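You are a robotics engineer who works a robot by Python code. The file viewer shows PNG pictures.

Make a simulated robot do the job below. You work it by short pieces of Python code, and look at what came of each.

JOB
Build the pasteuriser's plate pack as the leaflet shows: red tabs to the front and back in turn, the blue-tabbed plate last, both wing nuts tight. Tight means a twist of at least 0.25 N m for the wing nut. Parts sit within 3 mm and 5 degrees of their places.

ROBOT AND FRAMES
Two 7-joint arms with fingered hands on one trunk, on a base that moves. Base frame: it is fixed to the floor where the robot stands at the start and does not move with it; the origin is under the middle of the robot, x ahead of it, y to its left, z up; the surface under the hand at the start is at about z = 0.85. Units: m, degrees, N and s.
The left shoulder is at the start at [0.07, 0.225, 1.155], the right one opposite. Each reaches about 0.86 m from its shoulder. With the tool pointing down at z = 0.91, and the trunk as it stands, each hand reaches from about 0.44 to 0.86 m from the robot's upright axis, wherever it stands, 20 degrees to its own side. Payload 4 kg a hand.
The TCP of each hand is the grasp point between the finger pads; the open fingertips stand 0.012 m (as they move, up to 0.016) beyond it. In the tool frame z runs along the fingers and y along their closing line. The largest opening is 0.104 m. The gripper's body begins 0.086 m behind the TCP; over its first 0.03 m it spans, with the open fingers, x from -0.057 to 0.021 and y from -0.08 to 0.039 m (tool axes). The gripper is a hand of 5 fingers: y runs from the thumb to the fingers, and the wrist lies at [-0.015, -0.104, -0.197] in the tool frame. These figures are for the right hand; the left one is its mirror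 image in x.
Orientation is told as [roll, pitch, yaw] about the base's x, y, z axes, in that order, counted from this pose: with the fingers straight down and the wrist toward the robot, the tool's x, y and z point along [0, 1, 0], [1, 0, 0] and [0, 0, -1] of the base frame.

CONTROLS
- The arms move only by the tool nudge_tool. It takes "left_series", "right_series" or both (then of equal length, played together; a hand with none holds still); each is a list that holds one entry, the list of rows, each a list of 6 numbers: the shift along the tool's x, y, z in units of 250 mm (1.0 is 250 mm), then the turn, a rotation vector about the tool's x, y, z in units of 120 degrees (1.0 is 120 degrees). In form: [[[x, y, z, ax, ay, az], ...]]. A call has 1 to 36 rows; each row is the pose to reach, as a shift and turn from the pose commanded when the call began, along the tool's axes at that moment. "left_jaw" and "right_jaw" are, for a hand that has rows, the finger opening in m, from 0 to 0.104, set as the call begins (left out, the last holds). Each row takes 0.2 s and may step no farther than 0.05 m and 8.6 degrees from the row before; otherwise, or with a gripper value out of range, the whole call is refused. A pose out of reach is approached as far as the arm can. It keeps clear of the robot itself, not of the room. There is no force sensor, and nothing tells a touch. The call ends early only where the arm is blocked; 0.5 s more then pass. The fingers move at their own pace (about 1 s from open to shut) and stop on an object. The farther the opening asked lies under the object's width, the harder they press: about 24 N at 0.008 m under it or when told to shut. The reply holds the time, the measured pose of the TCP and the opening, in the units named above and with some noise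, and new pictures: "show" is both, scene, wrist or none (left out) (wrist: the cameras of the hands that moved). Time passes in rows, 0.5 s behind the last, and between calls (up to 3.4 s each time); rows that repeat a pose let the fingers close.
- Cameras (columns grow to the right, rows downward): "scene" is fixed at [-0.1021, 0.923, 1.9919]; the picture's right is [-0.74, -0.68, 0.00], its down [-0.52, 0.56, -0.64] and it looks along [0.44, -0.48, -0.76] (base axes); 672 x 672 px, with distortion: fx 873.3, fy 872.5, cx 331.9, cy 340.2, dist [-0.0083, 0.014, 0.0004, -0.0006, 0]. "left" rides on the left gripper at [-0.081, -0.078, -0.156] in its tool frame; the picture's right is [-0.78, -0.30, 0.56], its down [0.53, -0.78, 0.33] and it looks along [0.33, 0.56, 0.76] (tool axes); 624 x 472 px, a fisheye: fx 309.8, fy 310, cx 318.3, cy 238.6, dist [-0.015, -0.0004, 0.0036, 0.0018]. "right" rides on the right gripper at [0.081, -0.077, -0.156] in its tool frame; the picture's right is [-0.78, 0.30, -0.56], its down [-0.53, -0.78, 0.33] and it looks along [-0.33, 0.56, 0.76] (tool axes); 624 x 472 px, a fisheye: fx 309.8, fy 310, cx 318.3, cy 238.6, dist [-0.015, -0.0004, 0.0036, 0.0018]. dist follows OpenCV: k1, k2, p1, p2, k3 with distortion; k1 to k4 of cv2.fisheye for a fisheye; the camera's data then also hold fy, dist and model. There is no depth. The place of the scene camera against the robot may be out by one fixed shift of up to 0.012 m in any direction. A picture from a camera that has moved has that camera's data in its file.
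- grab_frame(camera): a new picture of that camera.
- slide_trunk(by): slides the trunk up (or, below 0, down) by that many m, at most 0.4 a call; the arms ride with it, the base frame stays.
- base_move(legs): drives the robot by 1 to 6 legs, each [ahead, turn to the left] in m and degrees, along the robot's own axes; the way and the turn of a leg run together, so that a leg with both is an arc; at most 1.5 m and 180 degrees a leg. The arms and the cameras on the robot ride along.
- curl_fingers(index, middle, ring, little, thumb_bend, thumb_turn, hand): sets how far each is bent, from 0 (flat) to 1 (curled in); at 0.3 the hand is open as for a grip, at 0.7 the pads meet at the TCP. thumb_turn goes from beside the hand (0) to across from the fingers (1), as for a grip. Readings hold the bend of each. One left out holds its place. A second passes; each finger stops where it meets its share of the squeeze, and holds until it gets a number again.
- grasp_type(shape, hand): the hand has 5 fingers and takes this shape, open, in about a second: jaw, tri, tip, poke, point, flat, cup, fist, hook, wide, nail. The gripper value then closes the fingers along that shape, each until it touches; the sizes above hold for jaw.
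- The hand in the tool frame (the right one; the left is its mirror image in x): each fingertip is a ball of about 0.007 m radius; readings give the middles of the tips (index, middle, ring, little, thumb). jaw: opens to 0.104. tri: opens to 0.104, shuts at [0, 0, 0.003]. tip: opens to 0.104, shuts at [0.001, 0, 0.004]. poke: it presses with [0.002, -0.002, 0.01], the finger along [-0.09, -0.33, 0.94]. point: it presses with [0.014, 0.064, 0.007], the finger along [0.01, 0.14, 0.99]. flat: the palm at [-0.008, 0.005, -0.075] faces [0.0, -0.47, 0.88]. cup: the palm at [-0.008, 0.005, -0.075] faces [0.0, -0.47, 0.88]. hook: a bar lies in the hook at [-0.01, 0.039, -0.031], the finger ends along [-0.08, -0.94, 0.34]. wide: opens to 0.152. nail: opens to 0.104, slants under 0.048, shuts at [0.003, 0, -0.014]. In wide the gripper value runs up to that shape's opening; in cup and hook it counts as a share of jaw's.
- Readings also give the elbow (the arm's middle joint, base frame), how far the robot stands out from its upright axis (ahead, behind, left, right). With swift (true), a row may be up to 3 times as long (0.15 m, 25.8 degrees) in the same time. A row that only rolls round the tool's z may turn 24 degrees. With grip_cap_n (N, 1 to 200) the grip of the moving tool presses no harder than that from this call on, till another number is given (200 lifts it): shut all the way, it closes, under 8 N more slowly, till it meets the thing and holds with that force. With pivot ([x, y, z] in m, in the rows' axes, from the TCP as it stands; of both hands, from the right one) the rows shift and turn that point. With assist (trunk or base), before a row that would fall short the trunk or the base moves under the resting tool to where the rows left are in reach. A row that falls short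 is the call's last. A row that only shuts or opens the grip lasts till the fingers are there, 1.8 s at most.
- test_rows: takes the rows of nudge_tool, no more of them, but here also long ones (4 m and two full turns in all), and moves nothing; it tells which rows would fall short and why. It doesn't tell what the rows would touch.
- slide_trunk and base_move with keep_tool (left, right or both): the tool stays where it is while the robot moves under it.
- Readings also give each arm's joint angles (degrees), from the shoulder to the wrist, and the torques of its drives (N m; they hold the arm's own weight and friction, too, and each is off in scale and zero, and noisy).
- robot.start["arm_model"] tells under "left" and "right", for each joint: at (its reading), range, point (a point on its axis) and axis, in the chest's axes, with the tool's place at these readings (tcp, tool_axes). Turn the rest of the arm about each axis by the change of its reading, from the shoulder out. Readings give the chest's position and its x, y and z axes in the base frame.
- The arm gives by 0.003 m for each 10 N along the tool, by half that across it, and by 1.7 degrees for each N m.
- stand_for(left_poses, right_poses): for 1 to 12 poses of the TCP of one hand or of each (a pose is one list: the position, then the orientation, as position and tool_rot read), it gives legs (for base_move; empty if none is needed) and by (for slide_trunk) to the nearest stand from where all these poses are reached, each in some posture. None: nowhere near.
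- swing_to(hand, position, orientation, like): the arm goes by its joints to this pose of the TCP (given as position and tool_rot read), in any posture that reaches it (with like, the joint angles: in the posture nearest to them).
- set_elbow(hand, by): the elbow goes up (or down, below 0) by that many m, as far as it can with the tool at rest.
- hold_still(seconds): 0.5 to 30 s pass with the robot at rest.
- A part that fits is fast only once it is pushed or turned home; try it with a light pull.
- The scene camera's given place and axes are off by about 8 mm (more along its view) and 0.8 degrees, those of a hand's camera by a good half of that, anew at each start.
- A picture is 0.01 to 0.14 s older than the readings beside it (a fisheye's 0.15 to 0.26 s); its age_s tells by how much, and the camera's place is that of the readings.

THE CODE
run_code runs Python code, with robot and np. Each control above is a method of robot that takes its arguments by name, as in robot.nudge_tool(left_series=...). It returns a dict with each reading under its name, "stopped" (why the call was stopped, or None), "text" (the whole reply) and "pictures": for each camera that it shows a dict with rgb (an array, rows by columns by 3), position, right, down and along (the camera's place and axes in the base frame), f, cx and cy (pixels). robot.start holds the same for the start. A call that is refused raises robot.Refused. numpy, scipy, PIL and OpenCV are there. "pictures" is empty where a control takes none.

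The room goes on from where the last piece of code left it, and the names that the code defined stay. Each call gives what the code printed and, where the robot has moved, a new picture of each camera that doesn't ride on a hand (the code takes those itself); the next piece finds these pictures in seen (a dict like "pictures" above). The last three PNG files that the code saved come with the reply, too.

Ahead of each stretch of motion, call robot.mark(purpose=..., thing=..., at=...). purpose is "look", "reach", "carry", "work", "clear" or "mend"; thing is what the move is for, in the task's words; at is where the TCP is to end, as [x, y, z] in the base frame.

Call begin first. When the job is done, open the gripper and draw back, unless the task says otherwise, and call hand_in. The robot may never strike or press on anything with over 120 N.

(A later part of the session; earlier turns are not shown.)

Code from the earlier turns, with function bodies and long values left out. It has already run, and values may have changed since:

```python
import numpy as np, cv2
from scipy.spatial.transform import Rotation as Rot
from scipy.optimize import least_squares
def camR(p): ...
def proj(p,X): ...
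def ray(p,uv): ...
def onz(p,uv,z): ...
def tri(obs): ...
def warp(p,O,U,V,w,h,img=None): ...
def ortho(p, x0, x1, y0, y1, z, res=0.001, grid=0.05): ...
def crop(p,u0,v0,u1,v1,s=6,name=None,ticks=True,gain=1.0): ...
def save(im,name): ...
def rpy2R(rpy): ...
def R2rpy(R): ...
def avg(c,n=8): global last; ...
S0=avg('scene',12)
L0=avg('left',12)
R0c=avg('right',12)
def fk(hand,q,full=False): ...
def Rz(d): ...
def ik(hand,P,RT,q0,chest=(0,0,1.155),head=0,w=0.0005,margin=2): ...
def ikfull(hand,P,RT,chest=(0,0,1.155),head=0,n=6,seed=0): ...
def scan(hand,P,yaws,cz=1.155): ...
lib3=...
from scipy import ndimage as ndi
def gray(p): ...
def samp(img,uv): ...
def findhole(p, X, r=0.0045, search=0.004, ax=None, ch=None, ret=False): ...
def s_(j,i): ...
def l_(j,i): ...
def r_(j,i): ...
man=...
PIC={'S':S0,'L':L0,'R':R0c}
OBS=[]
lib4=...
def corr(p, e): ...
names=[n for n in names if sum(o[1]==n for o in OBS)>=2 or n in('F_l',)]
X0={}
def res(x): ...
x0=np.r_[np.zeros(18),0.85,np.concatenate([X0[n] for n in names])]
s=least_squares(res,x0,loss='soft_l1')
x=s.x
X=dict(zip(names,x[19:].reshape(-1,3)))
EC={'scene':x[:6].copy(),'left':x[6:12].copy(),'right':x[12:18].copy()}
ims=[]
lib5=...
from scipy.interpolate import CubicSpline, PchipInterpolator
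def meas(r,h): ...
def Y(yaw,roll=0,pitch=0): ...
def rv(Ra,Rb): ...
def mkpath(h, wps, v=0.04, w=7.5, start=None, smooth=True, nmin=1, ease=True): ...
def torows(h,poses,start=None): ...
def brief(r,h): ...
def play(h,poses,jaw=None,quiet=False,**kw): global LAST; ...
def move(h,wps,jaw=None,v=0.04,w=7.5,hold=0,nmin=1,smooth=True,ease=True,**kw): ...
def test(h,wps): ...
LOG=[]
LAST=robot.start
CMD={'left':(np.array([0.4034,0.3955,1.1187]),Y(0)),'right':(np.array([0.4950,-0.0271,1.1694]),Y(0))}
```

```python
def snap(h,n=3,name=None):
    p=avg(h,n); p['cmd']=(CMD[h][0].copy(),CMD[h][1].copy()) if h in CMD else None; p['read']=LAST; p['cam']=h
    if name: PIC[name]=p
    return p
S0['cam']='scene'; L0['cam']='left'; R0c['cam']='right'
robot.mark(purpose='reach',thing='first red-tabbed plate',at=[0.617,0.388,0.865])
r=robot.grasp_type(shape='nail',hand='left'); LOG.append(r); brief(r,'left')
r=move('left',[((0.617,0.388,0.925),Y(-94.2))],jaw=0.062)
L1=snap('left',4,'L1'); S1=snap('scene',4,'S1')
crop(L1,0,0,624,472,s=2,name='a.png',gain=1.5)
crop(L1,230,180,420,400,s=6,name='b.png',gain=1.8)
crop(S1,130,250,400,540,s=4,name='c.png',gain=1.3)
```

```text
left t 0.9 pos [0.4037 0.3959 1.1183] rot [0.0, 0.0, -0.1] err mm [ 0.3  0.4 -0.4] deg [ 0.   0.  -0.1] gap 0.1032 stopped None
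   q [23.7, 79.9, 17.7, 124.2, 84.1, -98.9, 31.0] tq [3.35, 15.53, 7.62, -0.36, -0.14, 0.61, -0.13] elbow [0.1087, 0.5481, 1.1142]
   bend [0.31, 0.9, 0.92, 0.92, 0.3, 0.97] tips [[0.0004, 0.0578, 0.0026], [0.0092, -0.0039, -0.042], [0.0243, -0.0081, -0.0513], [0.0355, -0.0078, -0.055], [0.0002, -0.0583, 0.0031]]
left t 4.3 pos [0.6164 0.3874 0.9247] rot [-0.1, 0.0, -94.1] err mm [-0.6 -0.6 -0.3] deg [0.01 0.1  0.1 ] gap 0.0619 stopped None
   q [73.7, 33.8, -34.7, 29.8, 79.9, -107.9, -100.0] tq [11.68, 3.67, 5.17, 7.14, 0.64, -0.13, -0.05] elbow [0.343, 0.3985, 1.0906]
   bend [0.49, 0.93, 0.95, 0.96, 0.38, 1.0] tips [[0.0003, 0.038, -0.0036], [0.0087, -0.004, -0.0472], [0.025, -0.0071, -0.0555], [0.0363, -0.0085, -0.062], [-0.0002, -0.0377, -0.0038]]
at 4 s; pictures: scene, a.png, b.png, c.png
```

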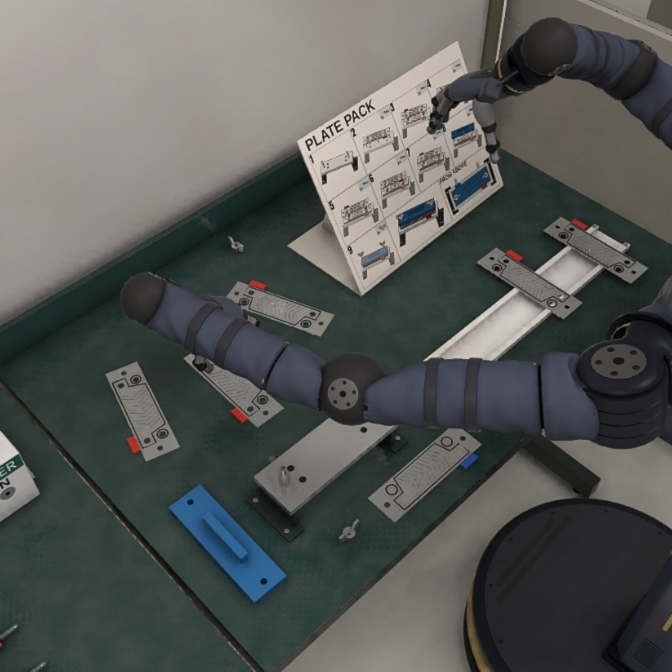

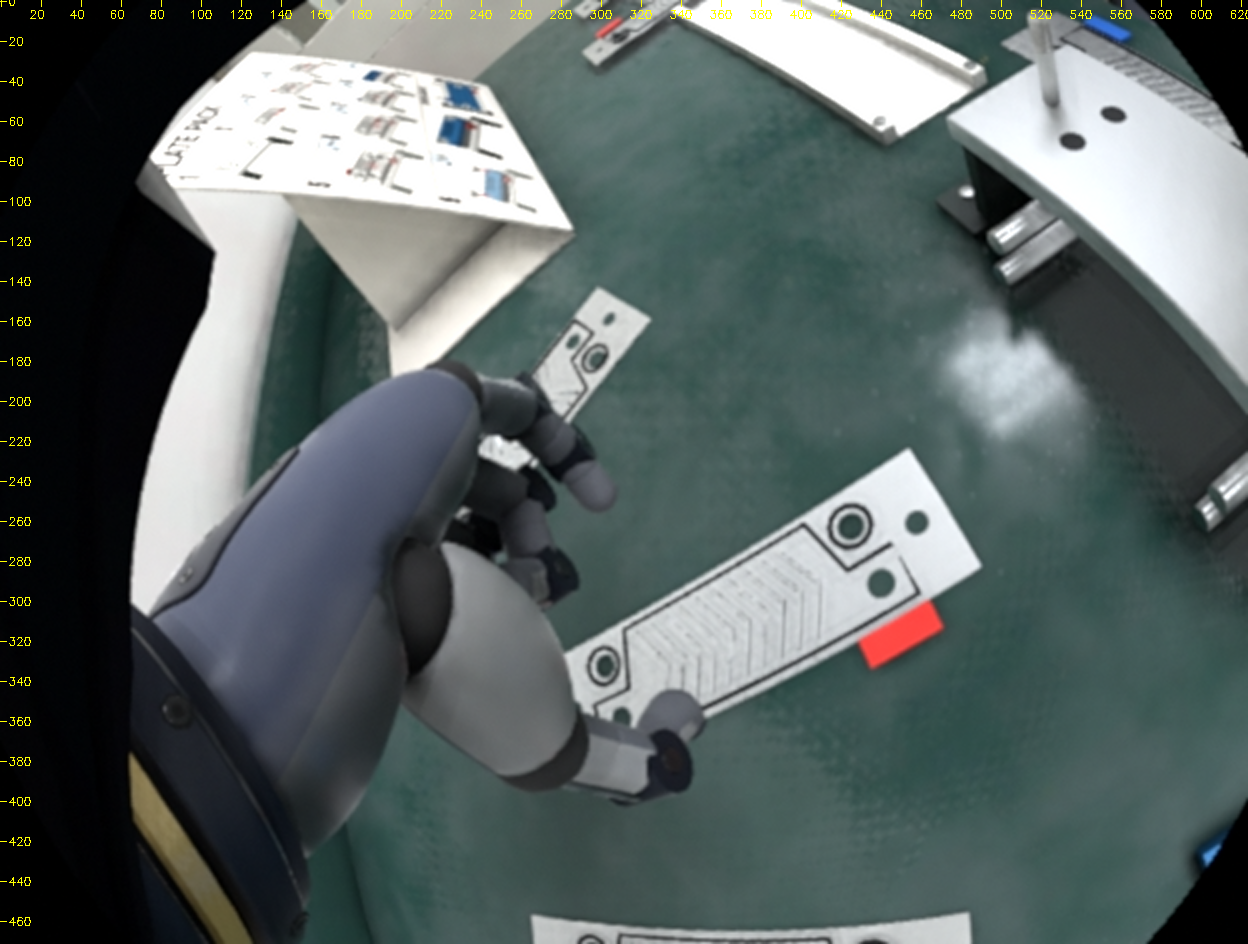

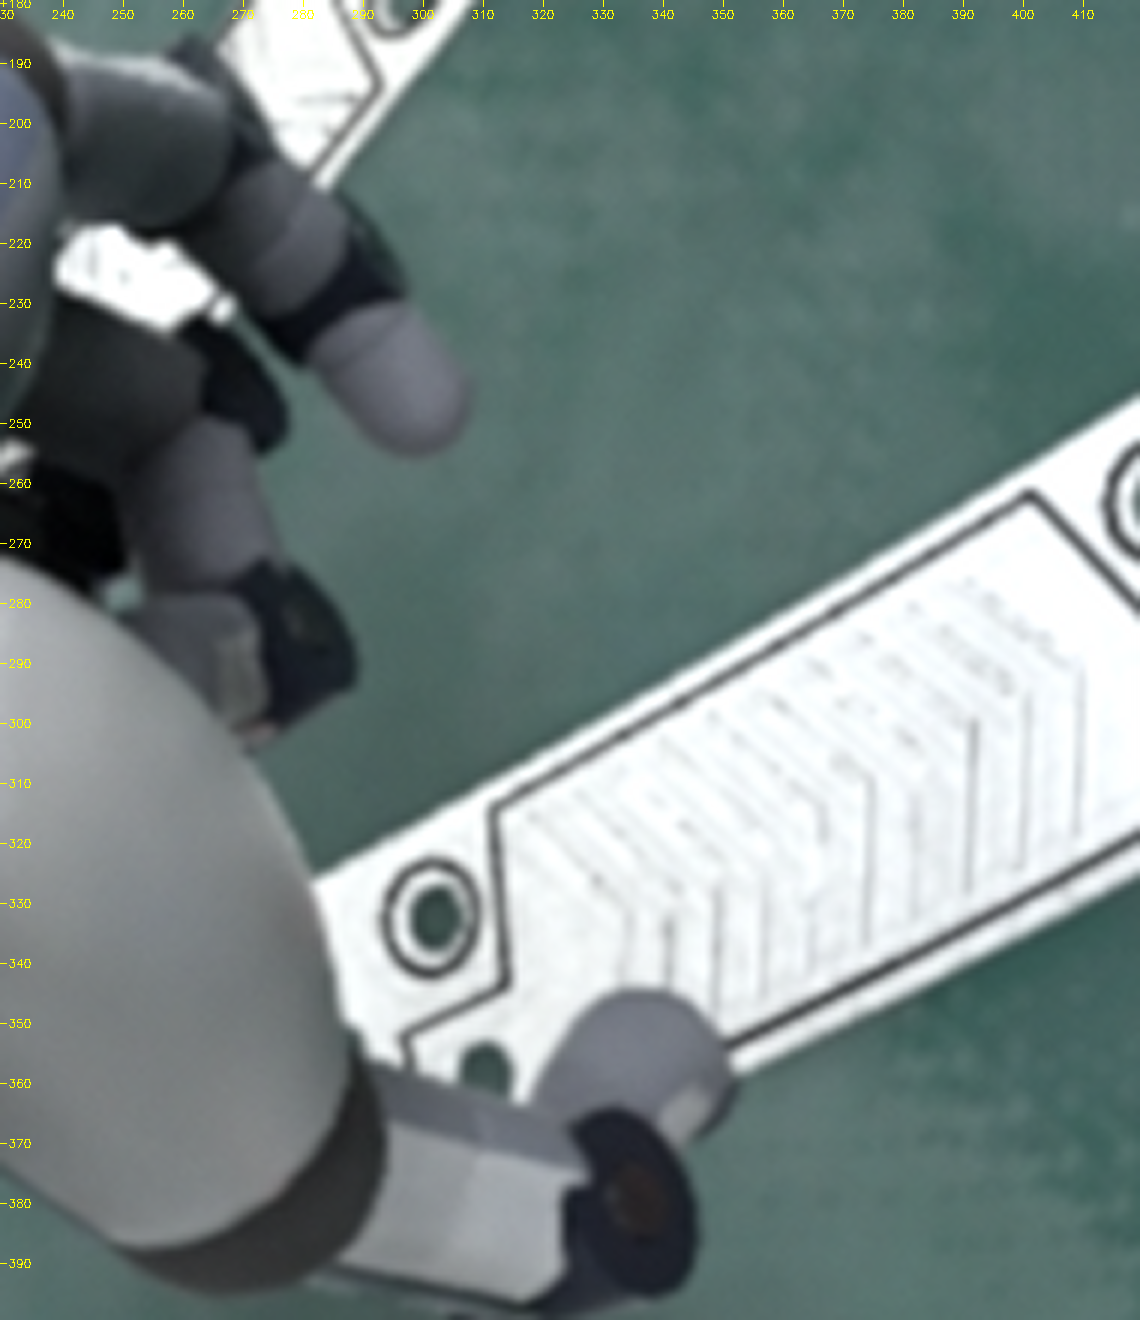

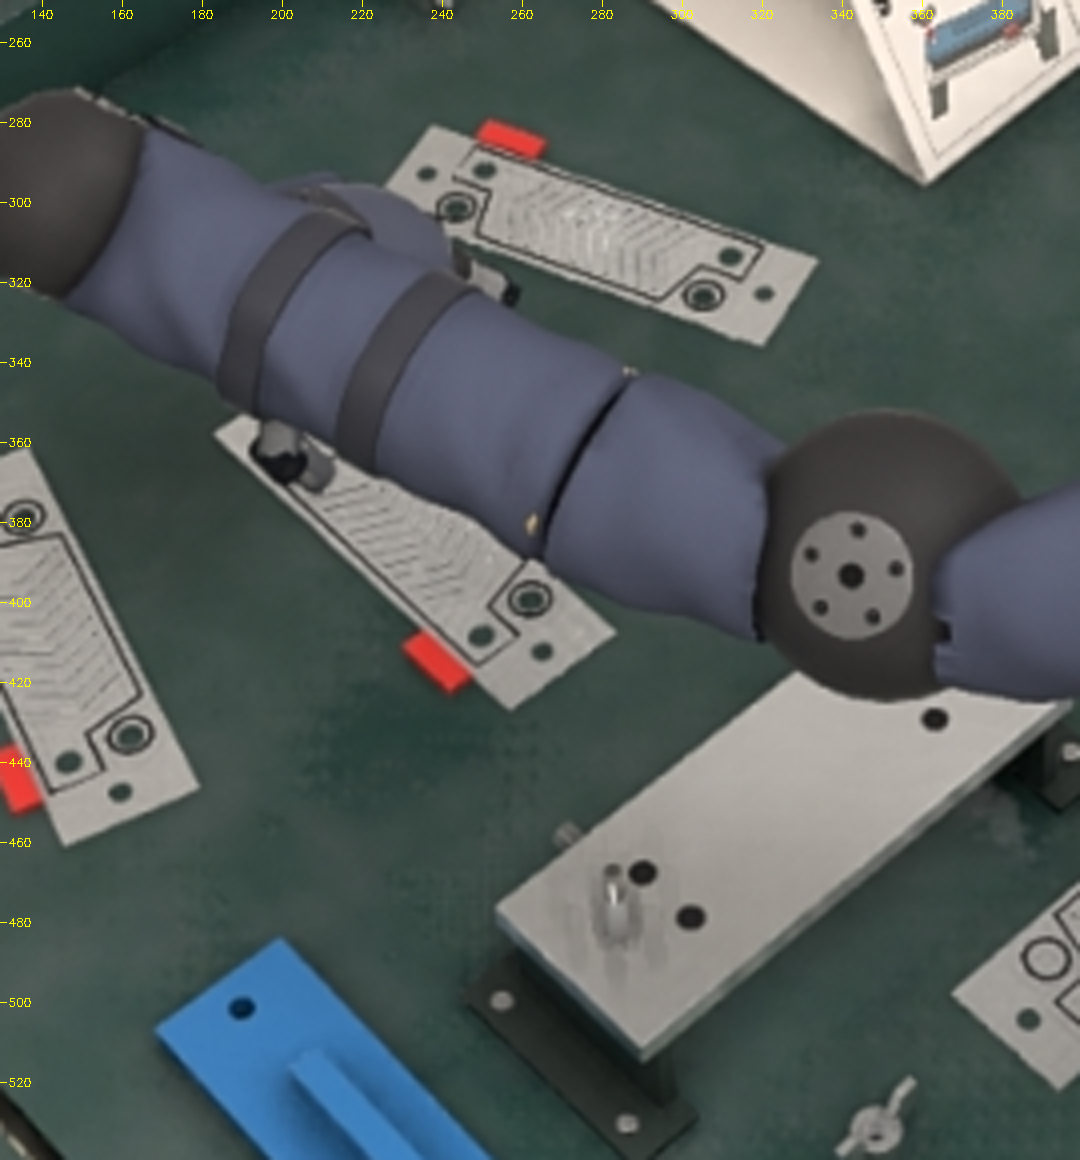

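```python
L0['read']=robot.start; R0c['read']=robot.start
for p,h in [(L0,'left'),(L1,'left'),(R0c,'right')]:
    Pt,Rt=meas(p['read'],h); print(Rt.T@(p['position']-Pt),(camR(p)@Rt).round(4).tolist())
def addobs(pn,d,search=0.004):
    p=PIC[pn]; pc=corr(p,EC[p['cam']]+DP.get(pn,np.zeros(6)))
    for n in d:
        Xn=X[n] if not isinstance(d,dict) or d[n] is None else d[n]
        uv,rad,con,C,e=findhole(pc,Xn,r=0.005 if (n[:2]=='fr' or '_p' in n) else 0.0043,search=search)
        ok=con>15 and e<0.0004
        print(pn,n,uv.round(2),'r',round(rad*1000,2),'con',round(float(con)),'d',((C-Xn)*1000).round(1),'e',round(e*1000,2),ok)
        if ok:
            OBS[:]=[o for o in OBS if not(o[0]==pn and o[1]==n)]; OBS.append((pn,n,uv)); X.setdefault(n,np.array(Xn,float))
DP={}
X['fr_rf']=X['fr_rb']+X['fr_lf']-X['fr_lb']
addobs('L1',['B_near','B_pn','C_near','C_pn','fr_rb','fr_rf'],0.008)
addobs('S1',['C_near','C_pn','F_l','fr_rf'])
crop(L1,480,0,600,110,s=10,name='a.png',gain=1.1)
crop(L1,390,215,500,345,s=9,name='b.png',gain=1.1)
```

```text
[-0.08183584 -0.07775729 -0.155     ] [[-0.777, -0.2944, 0.5565], [0.5331, -0.7779, 0.3328], [0.3349, 0.5552, 0.7613]]
[-0.08198246 -0.0769548  -0.15535715] [[-0.7749, -0.2954, 0.5588], [0.5354, -0.7767, 0.3318], [0.336, 0.5563, 0.76]]
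[ 0.0806 -0.076  -0.1549] [[-0.7766, 0.2967, -0.5558], [-0.5344, -0.7775, 0.3316], [-0.3337, 0.5546, 0.7623]]
L1 B_near [457.94 260.84] r 4.47 con 100 d [5.2 0.4 0. ] e 0.05 True
L1 B_pn [440.14 291.22] r 5.31 con 91 d [4.9 0.3 0. ] e 0.04 True
L1 C_near [304.11 159.08] r 3.94 con 64 d [5.  2.1 0. ] e 0.09 True
L1 C_pn [286.04 170.41] r 4.71 con 67 d [4.8 1.6 0. ] e 0.15 True
L1 fr_rb [535.84  70.26] r 4.91 con 110 d [8.2 2.6 0. ] e 0.05 True
L1 fr_rf [556.26  56.73] r 4.87 con 103 d [8.9 2.6 0. ] e 0.08 True
S1 C_near [320.56 323.01] r 4.17 con 67 d [-0.   0.2  0. ] e 0.07 True
S1 C_pn [312.18 313.73] r 5.38 con 73 d [-0.1 -0.   0. ] e 0.08 True
S1 F_l [386.66 504.45] r 4.44 con 67 d [0.  0.1 0. ] e 0.1 True
S1 fr_rf [363.3  429.37] r 5.01 con 104 d [ 0.1 -0.2  0. ] e 0.07 True
at 4 s; pictures: a.png, b.png
```

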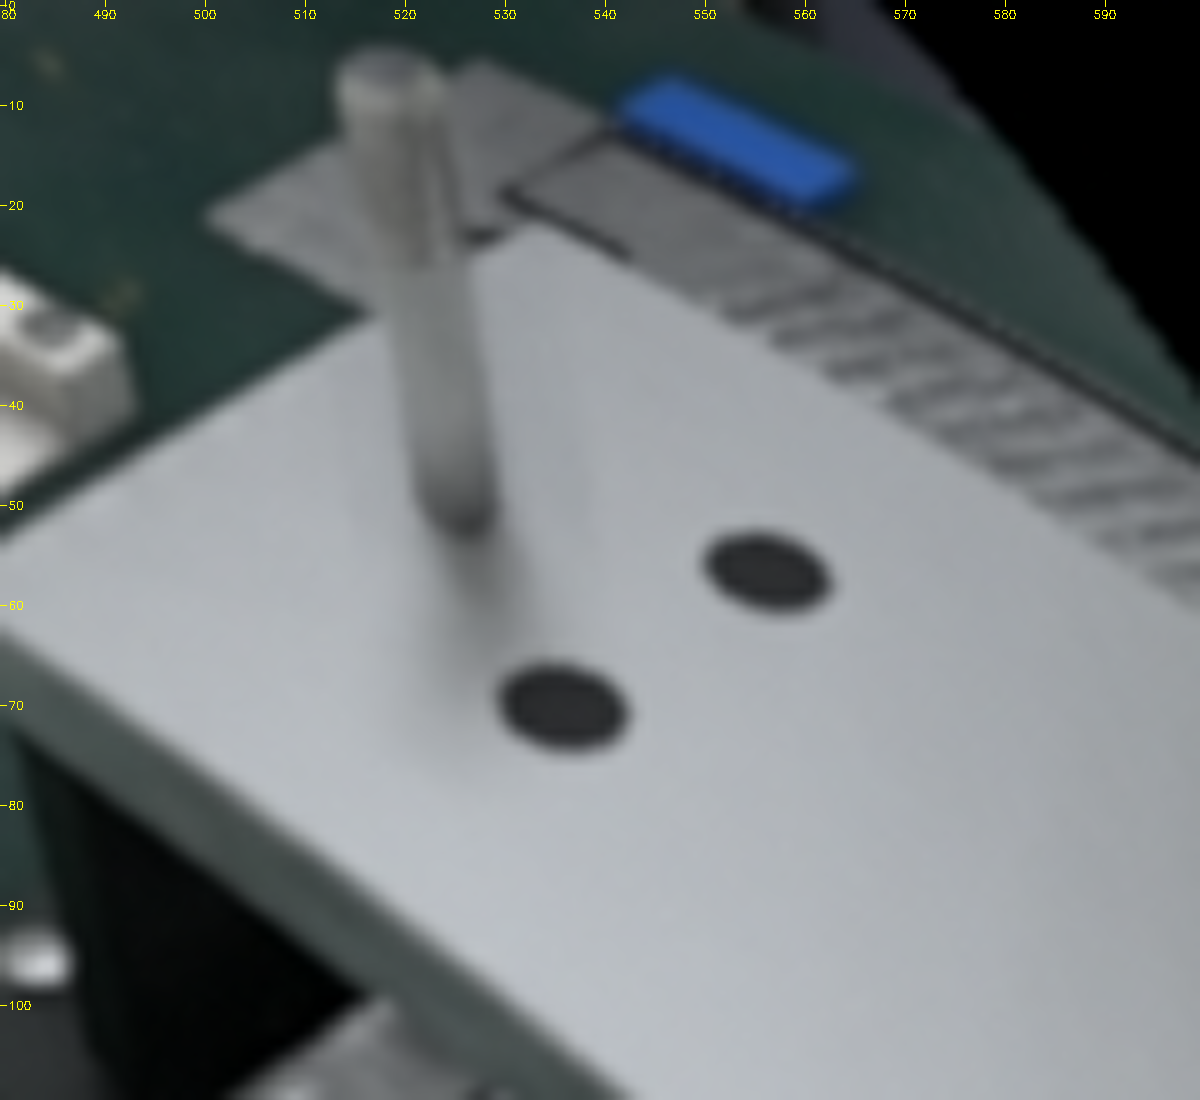

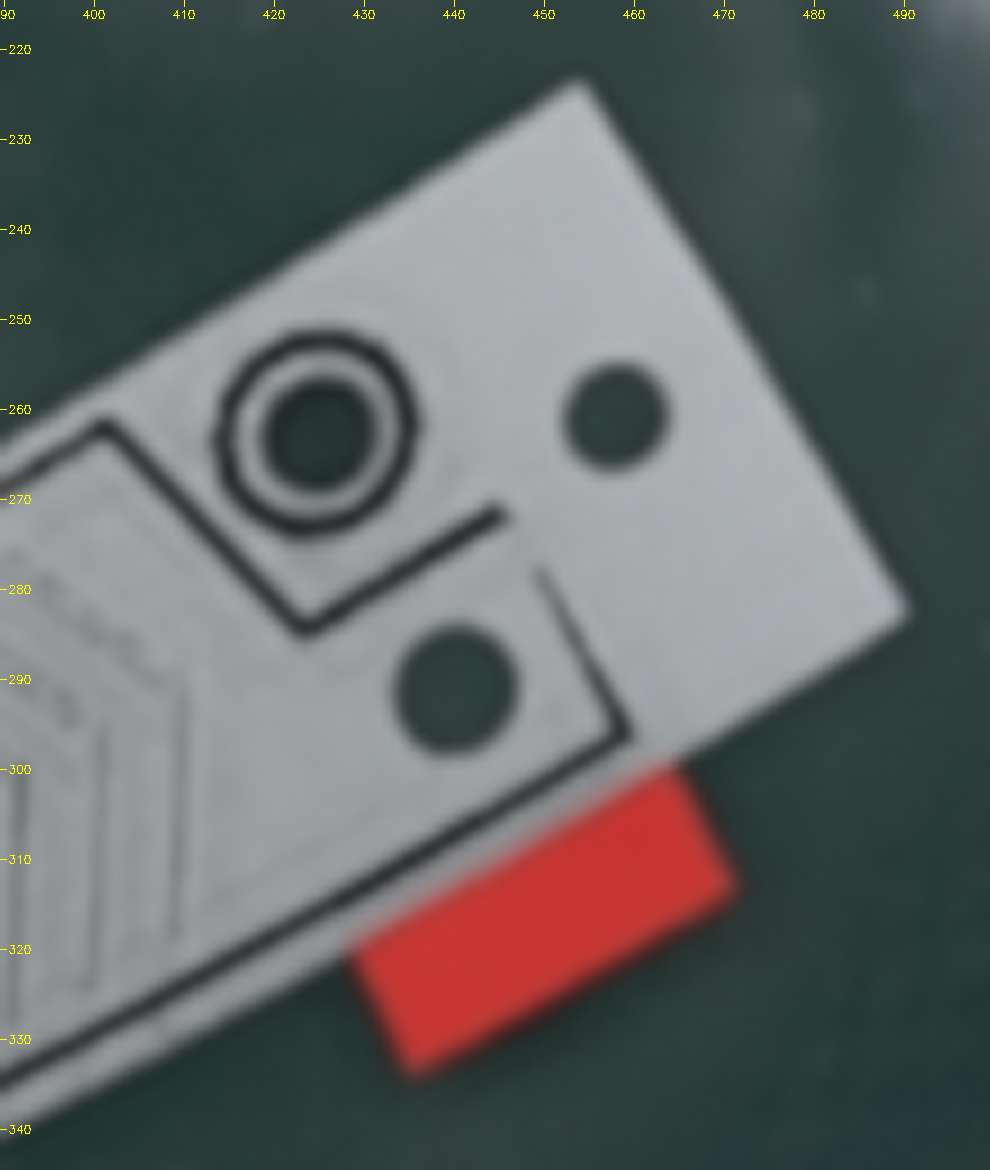

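```python
lib6 = r'''
def mount(h):
    ts=[];Rs=[]
    for n,p in PIC.items():
        if p['cam']==h and p.get('read') is not None:
            Pt,Rt=meas(p['read'],h); ts.append(Rt.T@(p['position']-Pt)); Rs.append(Rt.T@camR(p).T)
    return np.mean(ts,0),Rot.from_matrix(np.array(Rs)).mean().as_matrix()
def toolcam(p):
    # the corrected camera in the tool frame
    t,Rm=mount(p['cam']); q=dict(p); q['position']=t; q['right'],q['down'],q['along']=Rm.T
    return corr(q,EC[p['cam']])
def cc(pn):
    p=PIC[pn] if isinstance(pn,str) else pn
    return corr(p,EC[p['cam']]+(DP.get(pn,np.zeros(6)) if isinstance(pn,str) else 0))
def BA(sp=0.0003,sr=0.001,verbose=True):
    global ZT,HS
    names=[n for n in sorted({o[1] for o in OBS}) if len({(o[0] if PIC[o[0]]['cam']!='scene' else 'S') for o in OBS if o[1]==n})>=2]
    hp=sorted({o[0] for o in OBS if PIC[o[0]]['cam']!='scene'}); cams=['scene','left','right']
    by={}
    for c,n,uv in OBS:
        if n in names: by.setdefault(c,[]).append((names.index(n),uv))
    by={c:(np.array([a for a,b in v]),np.array([b for a,b in v])) for c,v in by.items()}
    MT={h:mount(h) for h in ['left','right']}
    def res(x):
        E=dict(zip(cams,x[:18].reshape(3,6))); zt,hs=x[18:20]; D=dict(zip(hp,x[20:20+6*len(hp)].reshape(-1,6))); XX=x[20+6*len(hp):].reshape(-1,3); r=[]
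        for c,(ii,uv) in by.items():
            r.append(((proj(corr(PIC[c],E[PIC[c]['cam']]+D.get(c,0)),XX[ii])-uv)/0.15).ravel())
        r+=[E['scene'][:3]/0.008,E['scene'][3:]/0.008]
        for c in cams[1:]: r+=[E[c][:3]/0.003,E[c][3:]/0.005]
        for c in hp: r+=[D[c][:3]/sp,D[c][3:]/sr]
        r.append([(XX[i,2]-zt)/0.0002 for i,n in enumerate(names) if n[0] in 'ABCF'])
        for a,b in [('A_far','A_near'),('B_far','B_near'),('C_far','C_near'),('D_far','D_near'),('E_far','E_near'),('F_l','F_r'),('P_far','P_near')]:
            if a in names and b in names: r.append([(np.linalg.norm(XX[names.index(a)]-XX[names.index(b)])-hs)/0.0002])
        fz=[XX[i,2] for i,n in enumerate(names) if n[:3]=='fr_']; r.append((np.array(fz)-np.mean(fz))/0.0001)
        for h,Xt,uv,sg in TIPS:
            q=dict(L0); q['position']=MT[h][0]; q['right'],q['down'],q['along']=MT[h][1].T
            r.append((proj(corr(q,E[h]),Xt)[0]-uv)/sg)
        return np.concatenate([np.ravel(a) for a in r])
    x0=np.r_[np.concatenate([EC[c] for c in cams]),ZT,HS,np.concatenate([DP.get(c,np.zeros(6)) for c in hp]),np.concatenate([X[n] for n in names])]
    s=least_squares(res,x0,loss='soft_l1',x_scale=0.001); x=s.x
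    for i,c in enumerate(cams): EC[c]=x[6*i:6*i+6].copy()
    ZT,HS=x[18:20]
    for i,c in enumerate(hp): DP[c]=x[20+6*i:26+6*i].copy()
    for n,v in zip(names,x[20+6*len(hp):].reshape(-1,3)): X[n]=v.copy()
    sd=np.sqrt(np.diag(np.linalg.pinv(s.jac.T@s.jac)))
    print('rms',np.sqrt(np.mean(s.fun**2)).round(2),'max',abs(s.fun).max().round(1),'ZT',round(ZT,4),'+-',sd[18].round(4),'HS',round(HS,4),'+-',sd[19].round(4))
    for i,c in enumerate(cams): print(c,EC[c].round(4),sd[6*i:6*i+6].round(4))
    if verbose:
        for c in hp: print(c,(DP[c]*1000).round(2))
        for n in names: print(n,X[n].round(4),end='; ')
        print('tips res',s.fun[-2*len(TIPS):].round(1))
'''
open('lib6.py','w').write(lib6); exec(lib6)
ZT=0.856;HS=0.169
TIPS=[('left',[0.0003,0.038,-0.0036],(298.3,246.2),1.5),('left',[0,-0.038,-0.0037],(337.5,358.5),1.5)]
BA()
```

```text
rms 0.5 max 2.2 ZT 0.8504 +- 0.0016 HS 0.1705 +- 0.0005
scene [ 0.0116 -0.0022 -0.0057  0.0048 -0.0112  0.0052] [0.0035 0.0019 0.0038 0.0012 0.0025 0.0028]
left [-0.0029  0.0004  0.0041  0.003   0.0111  0.0004] [0.0007 0.0008 0.0014 0.0024 0.0018 0.0028]
right [ 0.0042  0.0041  0.0041  0.0006  0.0104 -0.002 ] [0.0017 0.0013 0.0014 0.0025 0.0025 0.0029]
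L [ 0.08  0.12  0.1  -0.08 -0.63  0.41]
L1 [-0.15 -0.01 -0.12 -0.02  0.85 -0.37]
R [ 0.02  0.02  0.02  0.03  0.18 -0.08]
A_far [0.7711 0.4947 0.8503]; A_near [0.6101 0.5507 0.8503]; A_pf [0.7536 0.5145 0.8504]; A_pn [0.6362 0.5553 0.8503]; B_far [0.7057 0.3793 0.8504]; B_near [0.5357 0.3923 0.8505]; B_pf [0.6837 0.3941 0.8504]; B_pn [0.5597 0.4036 0.8504]; C_far [0.7644 0.2413 0.8505]; C_near [0.6013 0.1916 0.8504]; C_pf [0.7463 0.2221 0.8504]; C_pn [0.6274 0.1857 0.8505]; D_far [ 0.4685 -0.1299  0.8629]; D_near [ 0.2984 -0.1188  0.8628]; D_pf [ 0.4446 -0.1413  0.8629]; E_far [ 0.4259 -0.284   0.8629]; E_pf [ 0.402  -0.296   0.8628]; F_l [0.2818 0.3887 0.8504]; F_r [0.2704 0.2186 0.8504]; P_near [0.3278 0.5996 0.8591]; fr_lb [0.4048 0.4644 0.9093]; fr_lf [0.3787 0.4661 0.9093]; fr_rb [0.3965 0.3404 0.9093]; fr_rf [0.3706 0.3421 0.9092]; tips res [ 0.5 -0.1 -0.1 -2.2]
at 4 s; pictures: none, as the robot has not moved
```

```python
def pview(p,C,ang,L=0.24,W=0.10,res=0.0002,gain=1.3,R=None):
    a=np.radians(ang); U=np.array([np.cos(a),np.sin(a),0]); V=np.array([np.sin(a),-np.cos(a),0])
    if R is not None: U,V=R[:,0],-R[:,1]
    w=int(L/res); h=int(W/res); im=np.clip(warp(p,np.array(C)-U*L/2-V*W/2,U*res,V*res,w,h)*gain,0,255).astype(np.uint8).copy()
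    for k in range(-int(L/2/0.01),int(L/2/0.01)+1):
        j=int(w/2+k*0.01/res); cv2.line(im,(j,0),(j,8),(255,255,0),1); cv2.putText(im,str(k*10),(j-10,20),0,0.35,(255,255,0),1)
    for k in range(-int(W/2/0.01),int(W/2/0.01)+1):
        i=int(h/2-k*0.01/res); cv2.line(im,(0,i),(8,i),(255,255,0),1); cv2.putText(im,str(k*10),(10,i+4),0,0.35,(255,255,0),1)
    return im
def ppose(a,f='_far',n='_near'):
    d=X[a+f]-X[a+n]; return (X[a+f]+X[a+n])/2,np.degrees(np.arctan2(d[1],d[0]))
Cb,ab=ppose('B'); print(Cb,ab)
save(np.vstack([pview(cc('L1'),Cb,ab),pview(cc('L'),Cb,ab),pview(cc('S'),Cb,ab)]),'a.png')
def profile(p,A,B,n=400):
    Q=np.linspace(A,B,n); return samp(gray(p),proj(p,Q))
a=np.radians(ab); U=np.array([np.cos(a),np.sin(a),0]); V=np.array([-np.sin(a),np.cos(a),0])
for pn in ['L1','L','S']:
    for u in [-0.092]:
        v=np.mean([profile(cc(pn),Cb+U*(u+du)-V*0.04,Cb+U*(u+du)+V*0.04,801) for du in(-0.002,0,0.002)],0); d=np.gradient(v)
        print(pn,'edges',(np.argmax(d[:200])-400)*0.1,(np.argmin(d[600:])+200)*0.1)
    v=np.mean([profile(cc(pn),Cb-U*0.11+V*dv,Cb+U*0.11+V*dv,2201) for dv in(-0.012,0.012,0.02)],0); d=np.gradient(v)
    print(pn,'ends',(np.argmax(d[:200])-1100)*0.1,(np.argmin(d[2000:])+900)*0.1)
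```

```text
[0.62067188 0.38582369 0.85043056] -4.369645046603161
L1 edges -28.1 28.200000000000003
L1 ends -98.2 109.2
L edges -28.6 28.5
L ends -98.5 99.4
S edges -28.1 28.5
S ends -98.5 98.30000000000001
at 4 s; pictures: a.png
```

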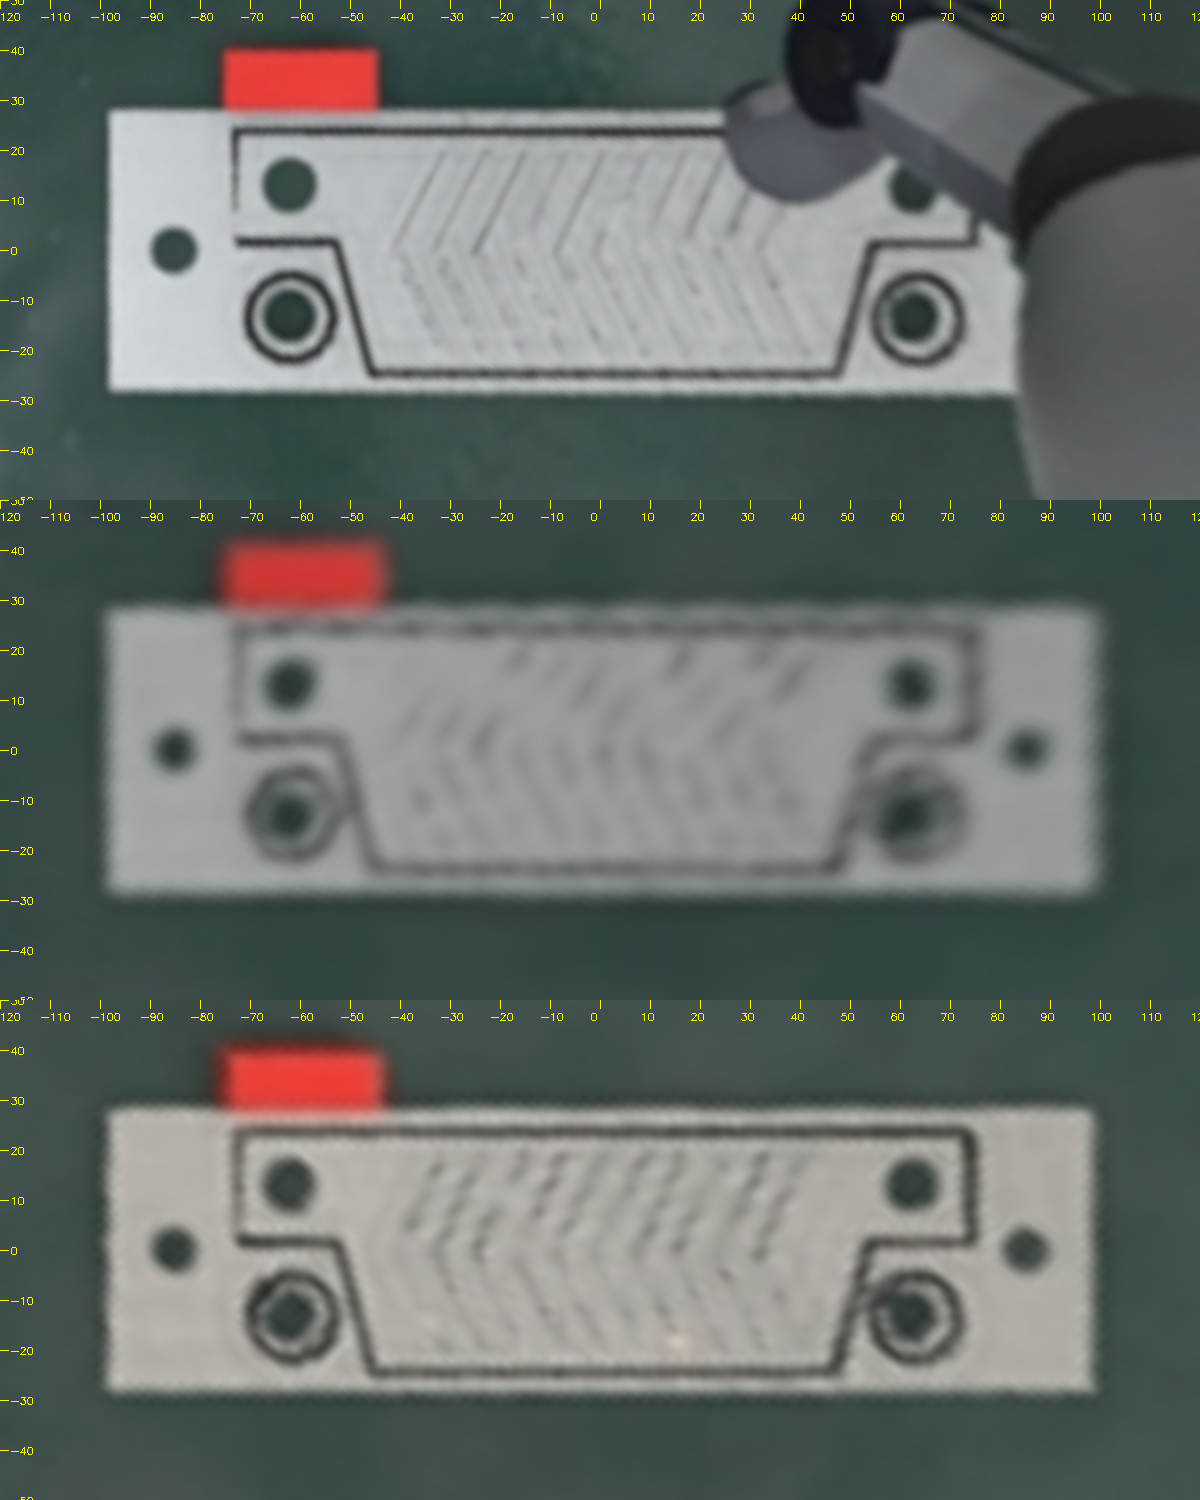

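```python
robot.mark(purpose='reach',thing='first red-tabbed plate',at=[0.6195,0.3859,0.851])
r=move('left',[((0.6195,0.3859,0.875),Y(-94.4)),((0.6195,0.3859,0.851),Y(-94.4))],v=0.018)
L2=snap('left',3,'L2')
def truepose(p):
    t,Rm=mount(p['cam']); Rt=camR(p).T@Rm.T; return p['position']-Rt@t,Rt
Pt,Rt=truepose(L2); print(Pt.round(4),R2rpy(Rt).round(2))
crop(L2,230,180,420,400,s=6,name='b.png',gain=1.3)
crop(L2,0,0,624,472,s=2,name='a.png',gain=1.3)
```

```text
left t 5.8 pos [0.619  0.3844 0.8568] rot [0.2, -0.4, -94.5] err mm [-0.5 -1.5  5.8] deg [-0.41 -0.17 -0.1 ] gap 0.0615 stopped None
   q [73.0, 29.0, -35.6, 15.7, 77.1, -101.4, -111.3] tq [8.77, 2.12, 1.89, 4.31, -0.09, 0.02, -0.25] elbow [0.3552, 0.3747, 1.0853]
   bend [0.5, 0.93, 0.95, 0.96, 0.38, 1.0] tips [[-0.0001, 0.037, -0.0039], [0.0087, -0.004, -0.0472], [0.025, -0.0071, -0.0555], [0.0363, -0.0085, -0.062], [-0.0002, -0.0377, -0.0038]]
[0.6192 0.3839 0.8565] [  0.23  -0.5  -94.56]
at 6 s; pictures: scene, b.png, a.png
```

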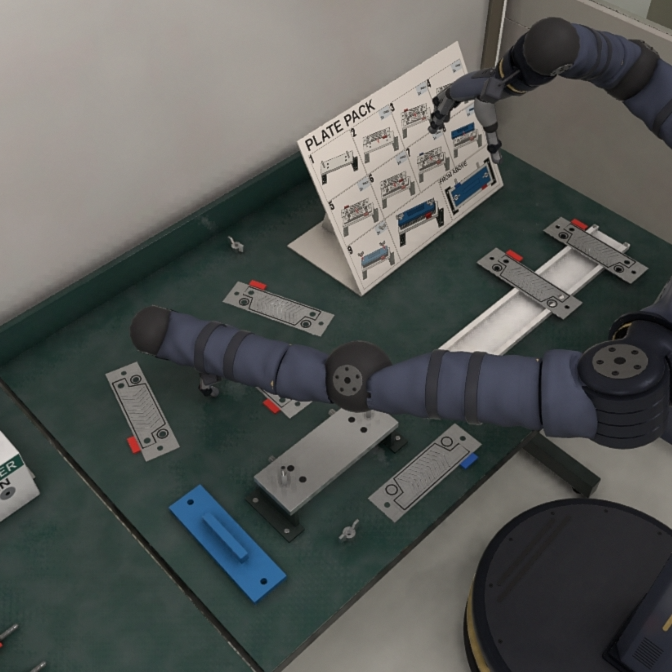

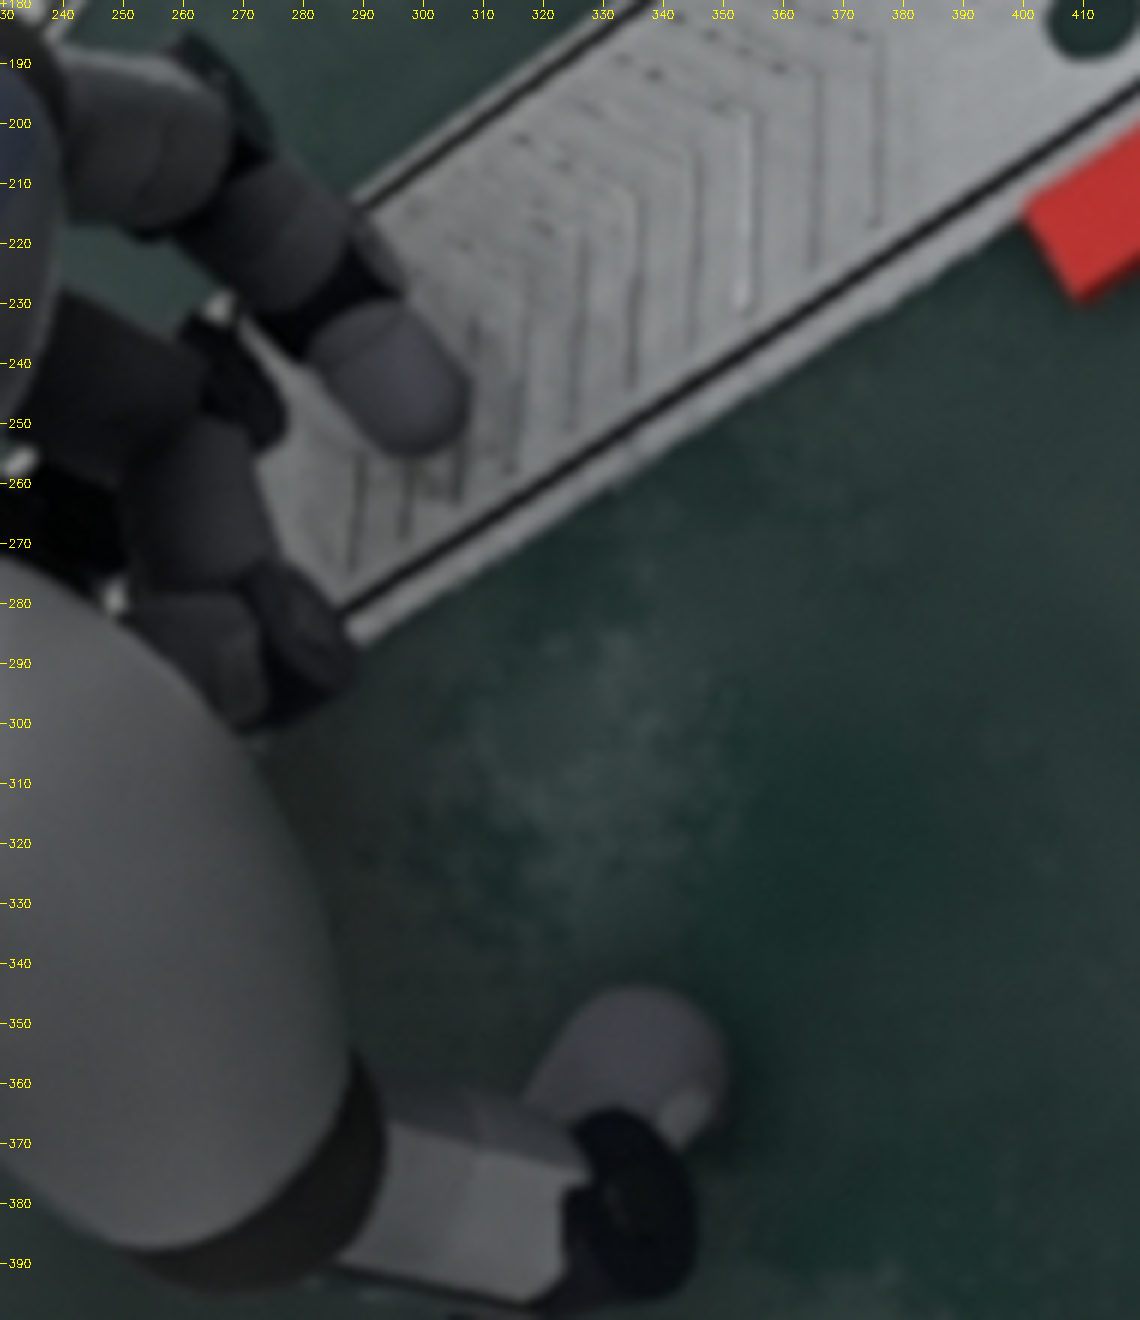

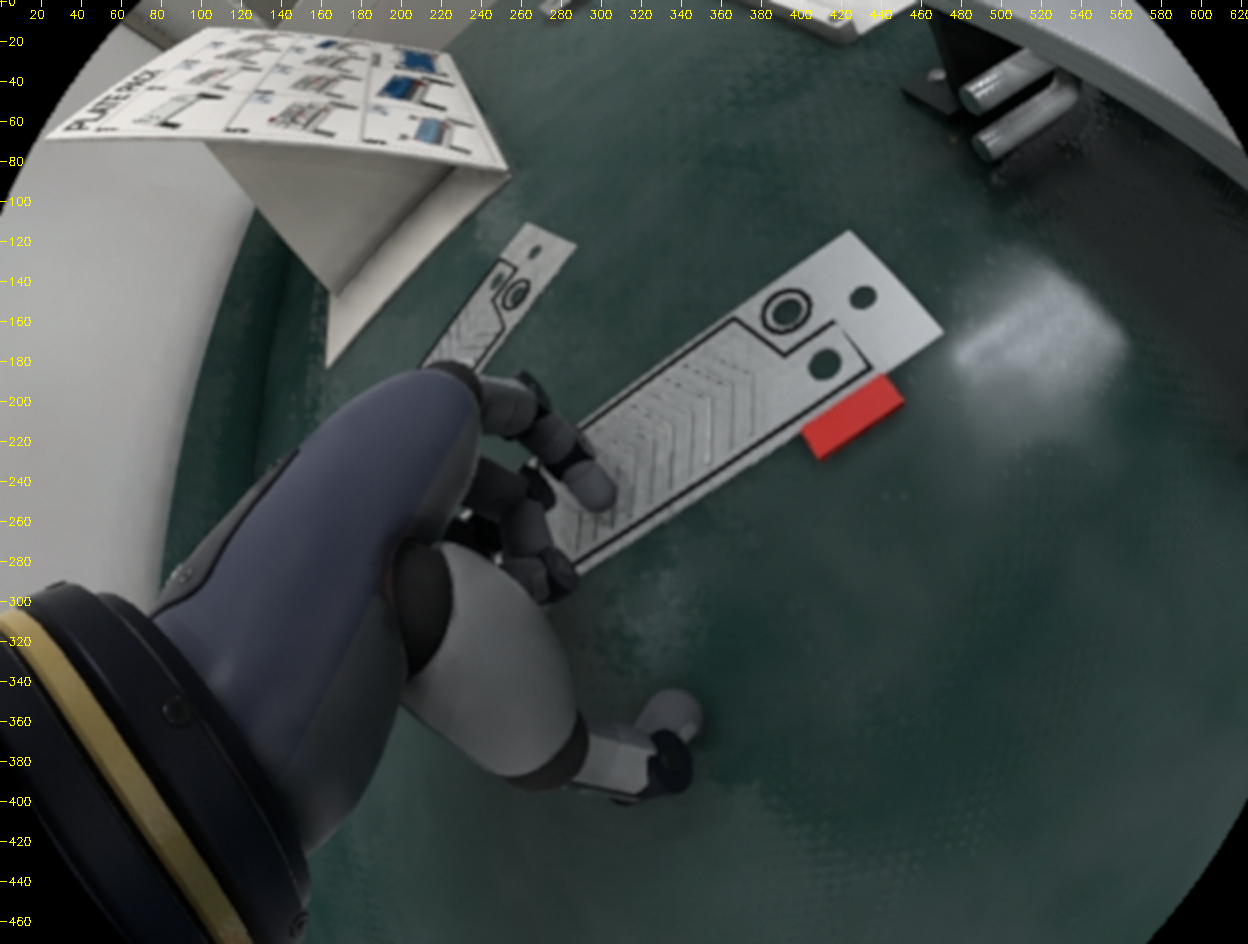

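```python
S2=snap('scene',6,'S2'); R2=snap('right',4,'R2')
crop(S2,180,350,330,440,s=8,name='a.png',gain=1.5)
crop(R2,0,60,150,230,s=7,name='c.png',gain=1.5)
c2=cc('L2')
for uv in [(431,147.5),(411.3,181.3),(392.5,155),(424,114.5),(471.5,165.5)]:
    print(onz(c2,uv,0.851).round(4))
save(pview(c2,[0.61,0.35,0.851],0,L=0.26,W=0.18,res=0.00022),'b.png')
```

```text
[[0.5099 0.3429 0.851 ]]
[[0.5344 0.3539 0.851 ]]
[[0.5322 0.3277 0.851 ]]
[[0.4954 0.3165 0.851 ]]
[[0.4999 0.372  0.851 ]]
at 6 s; pictures: a.png, c.png, b.png
```

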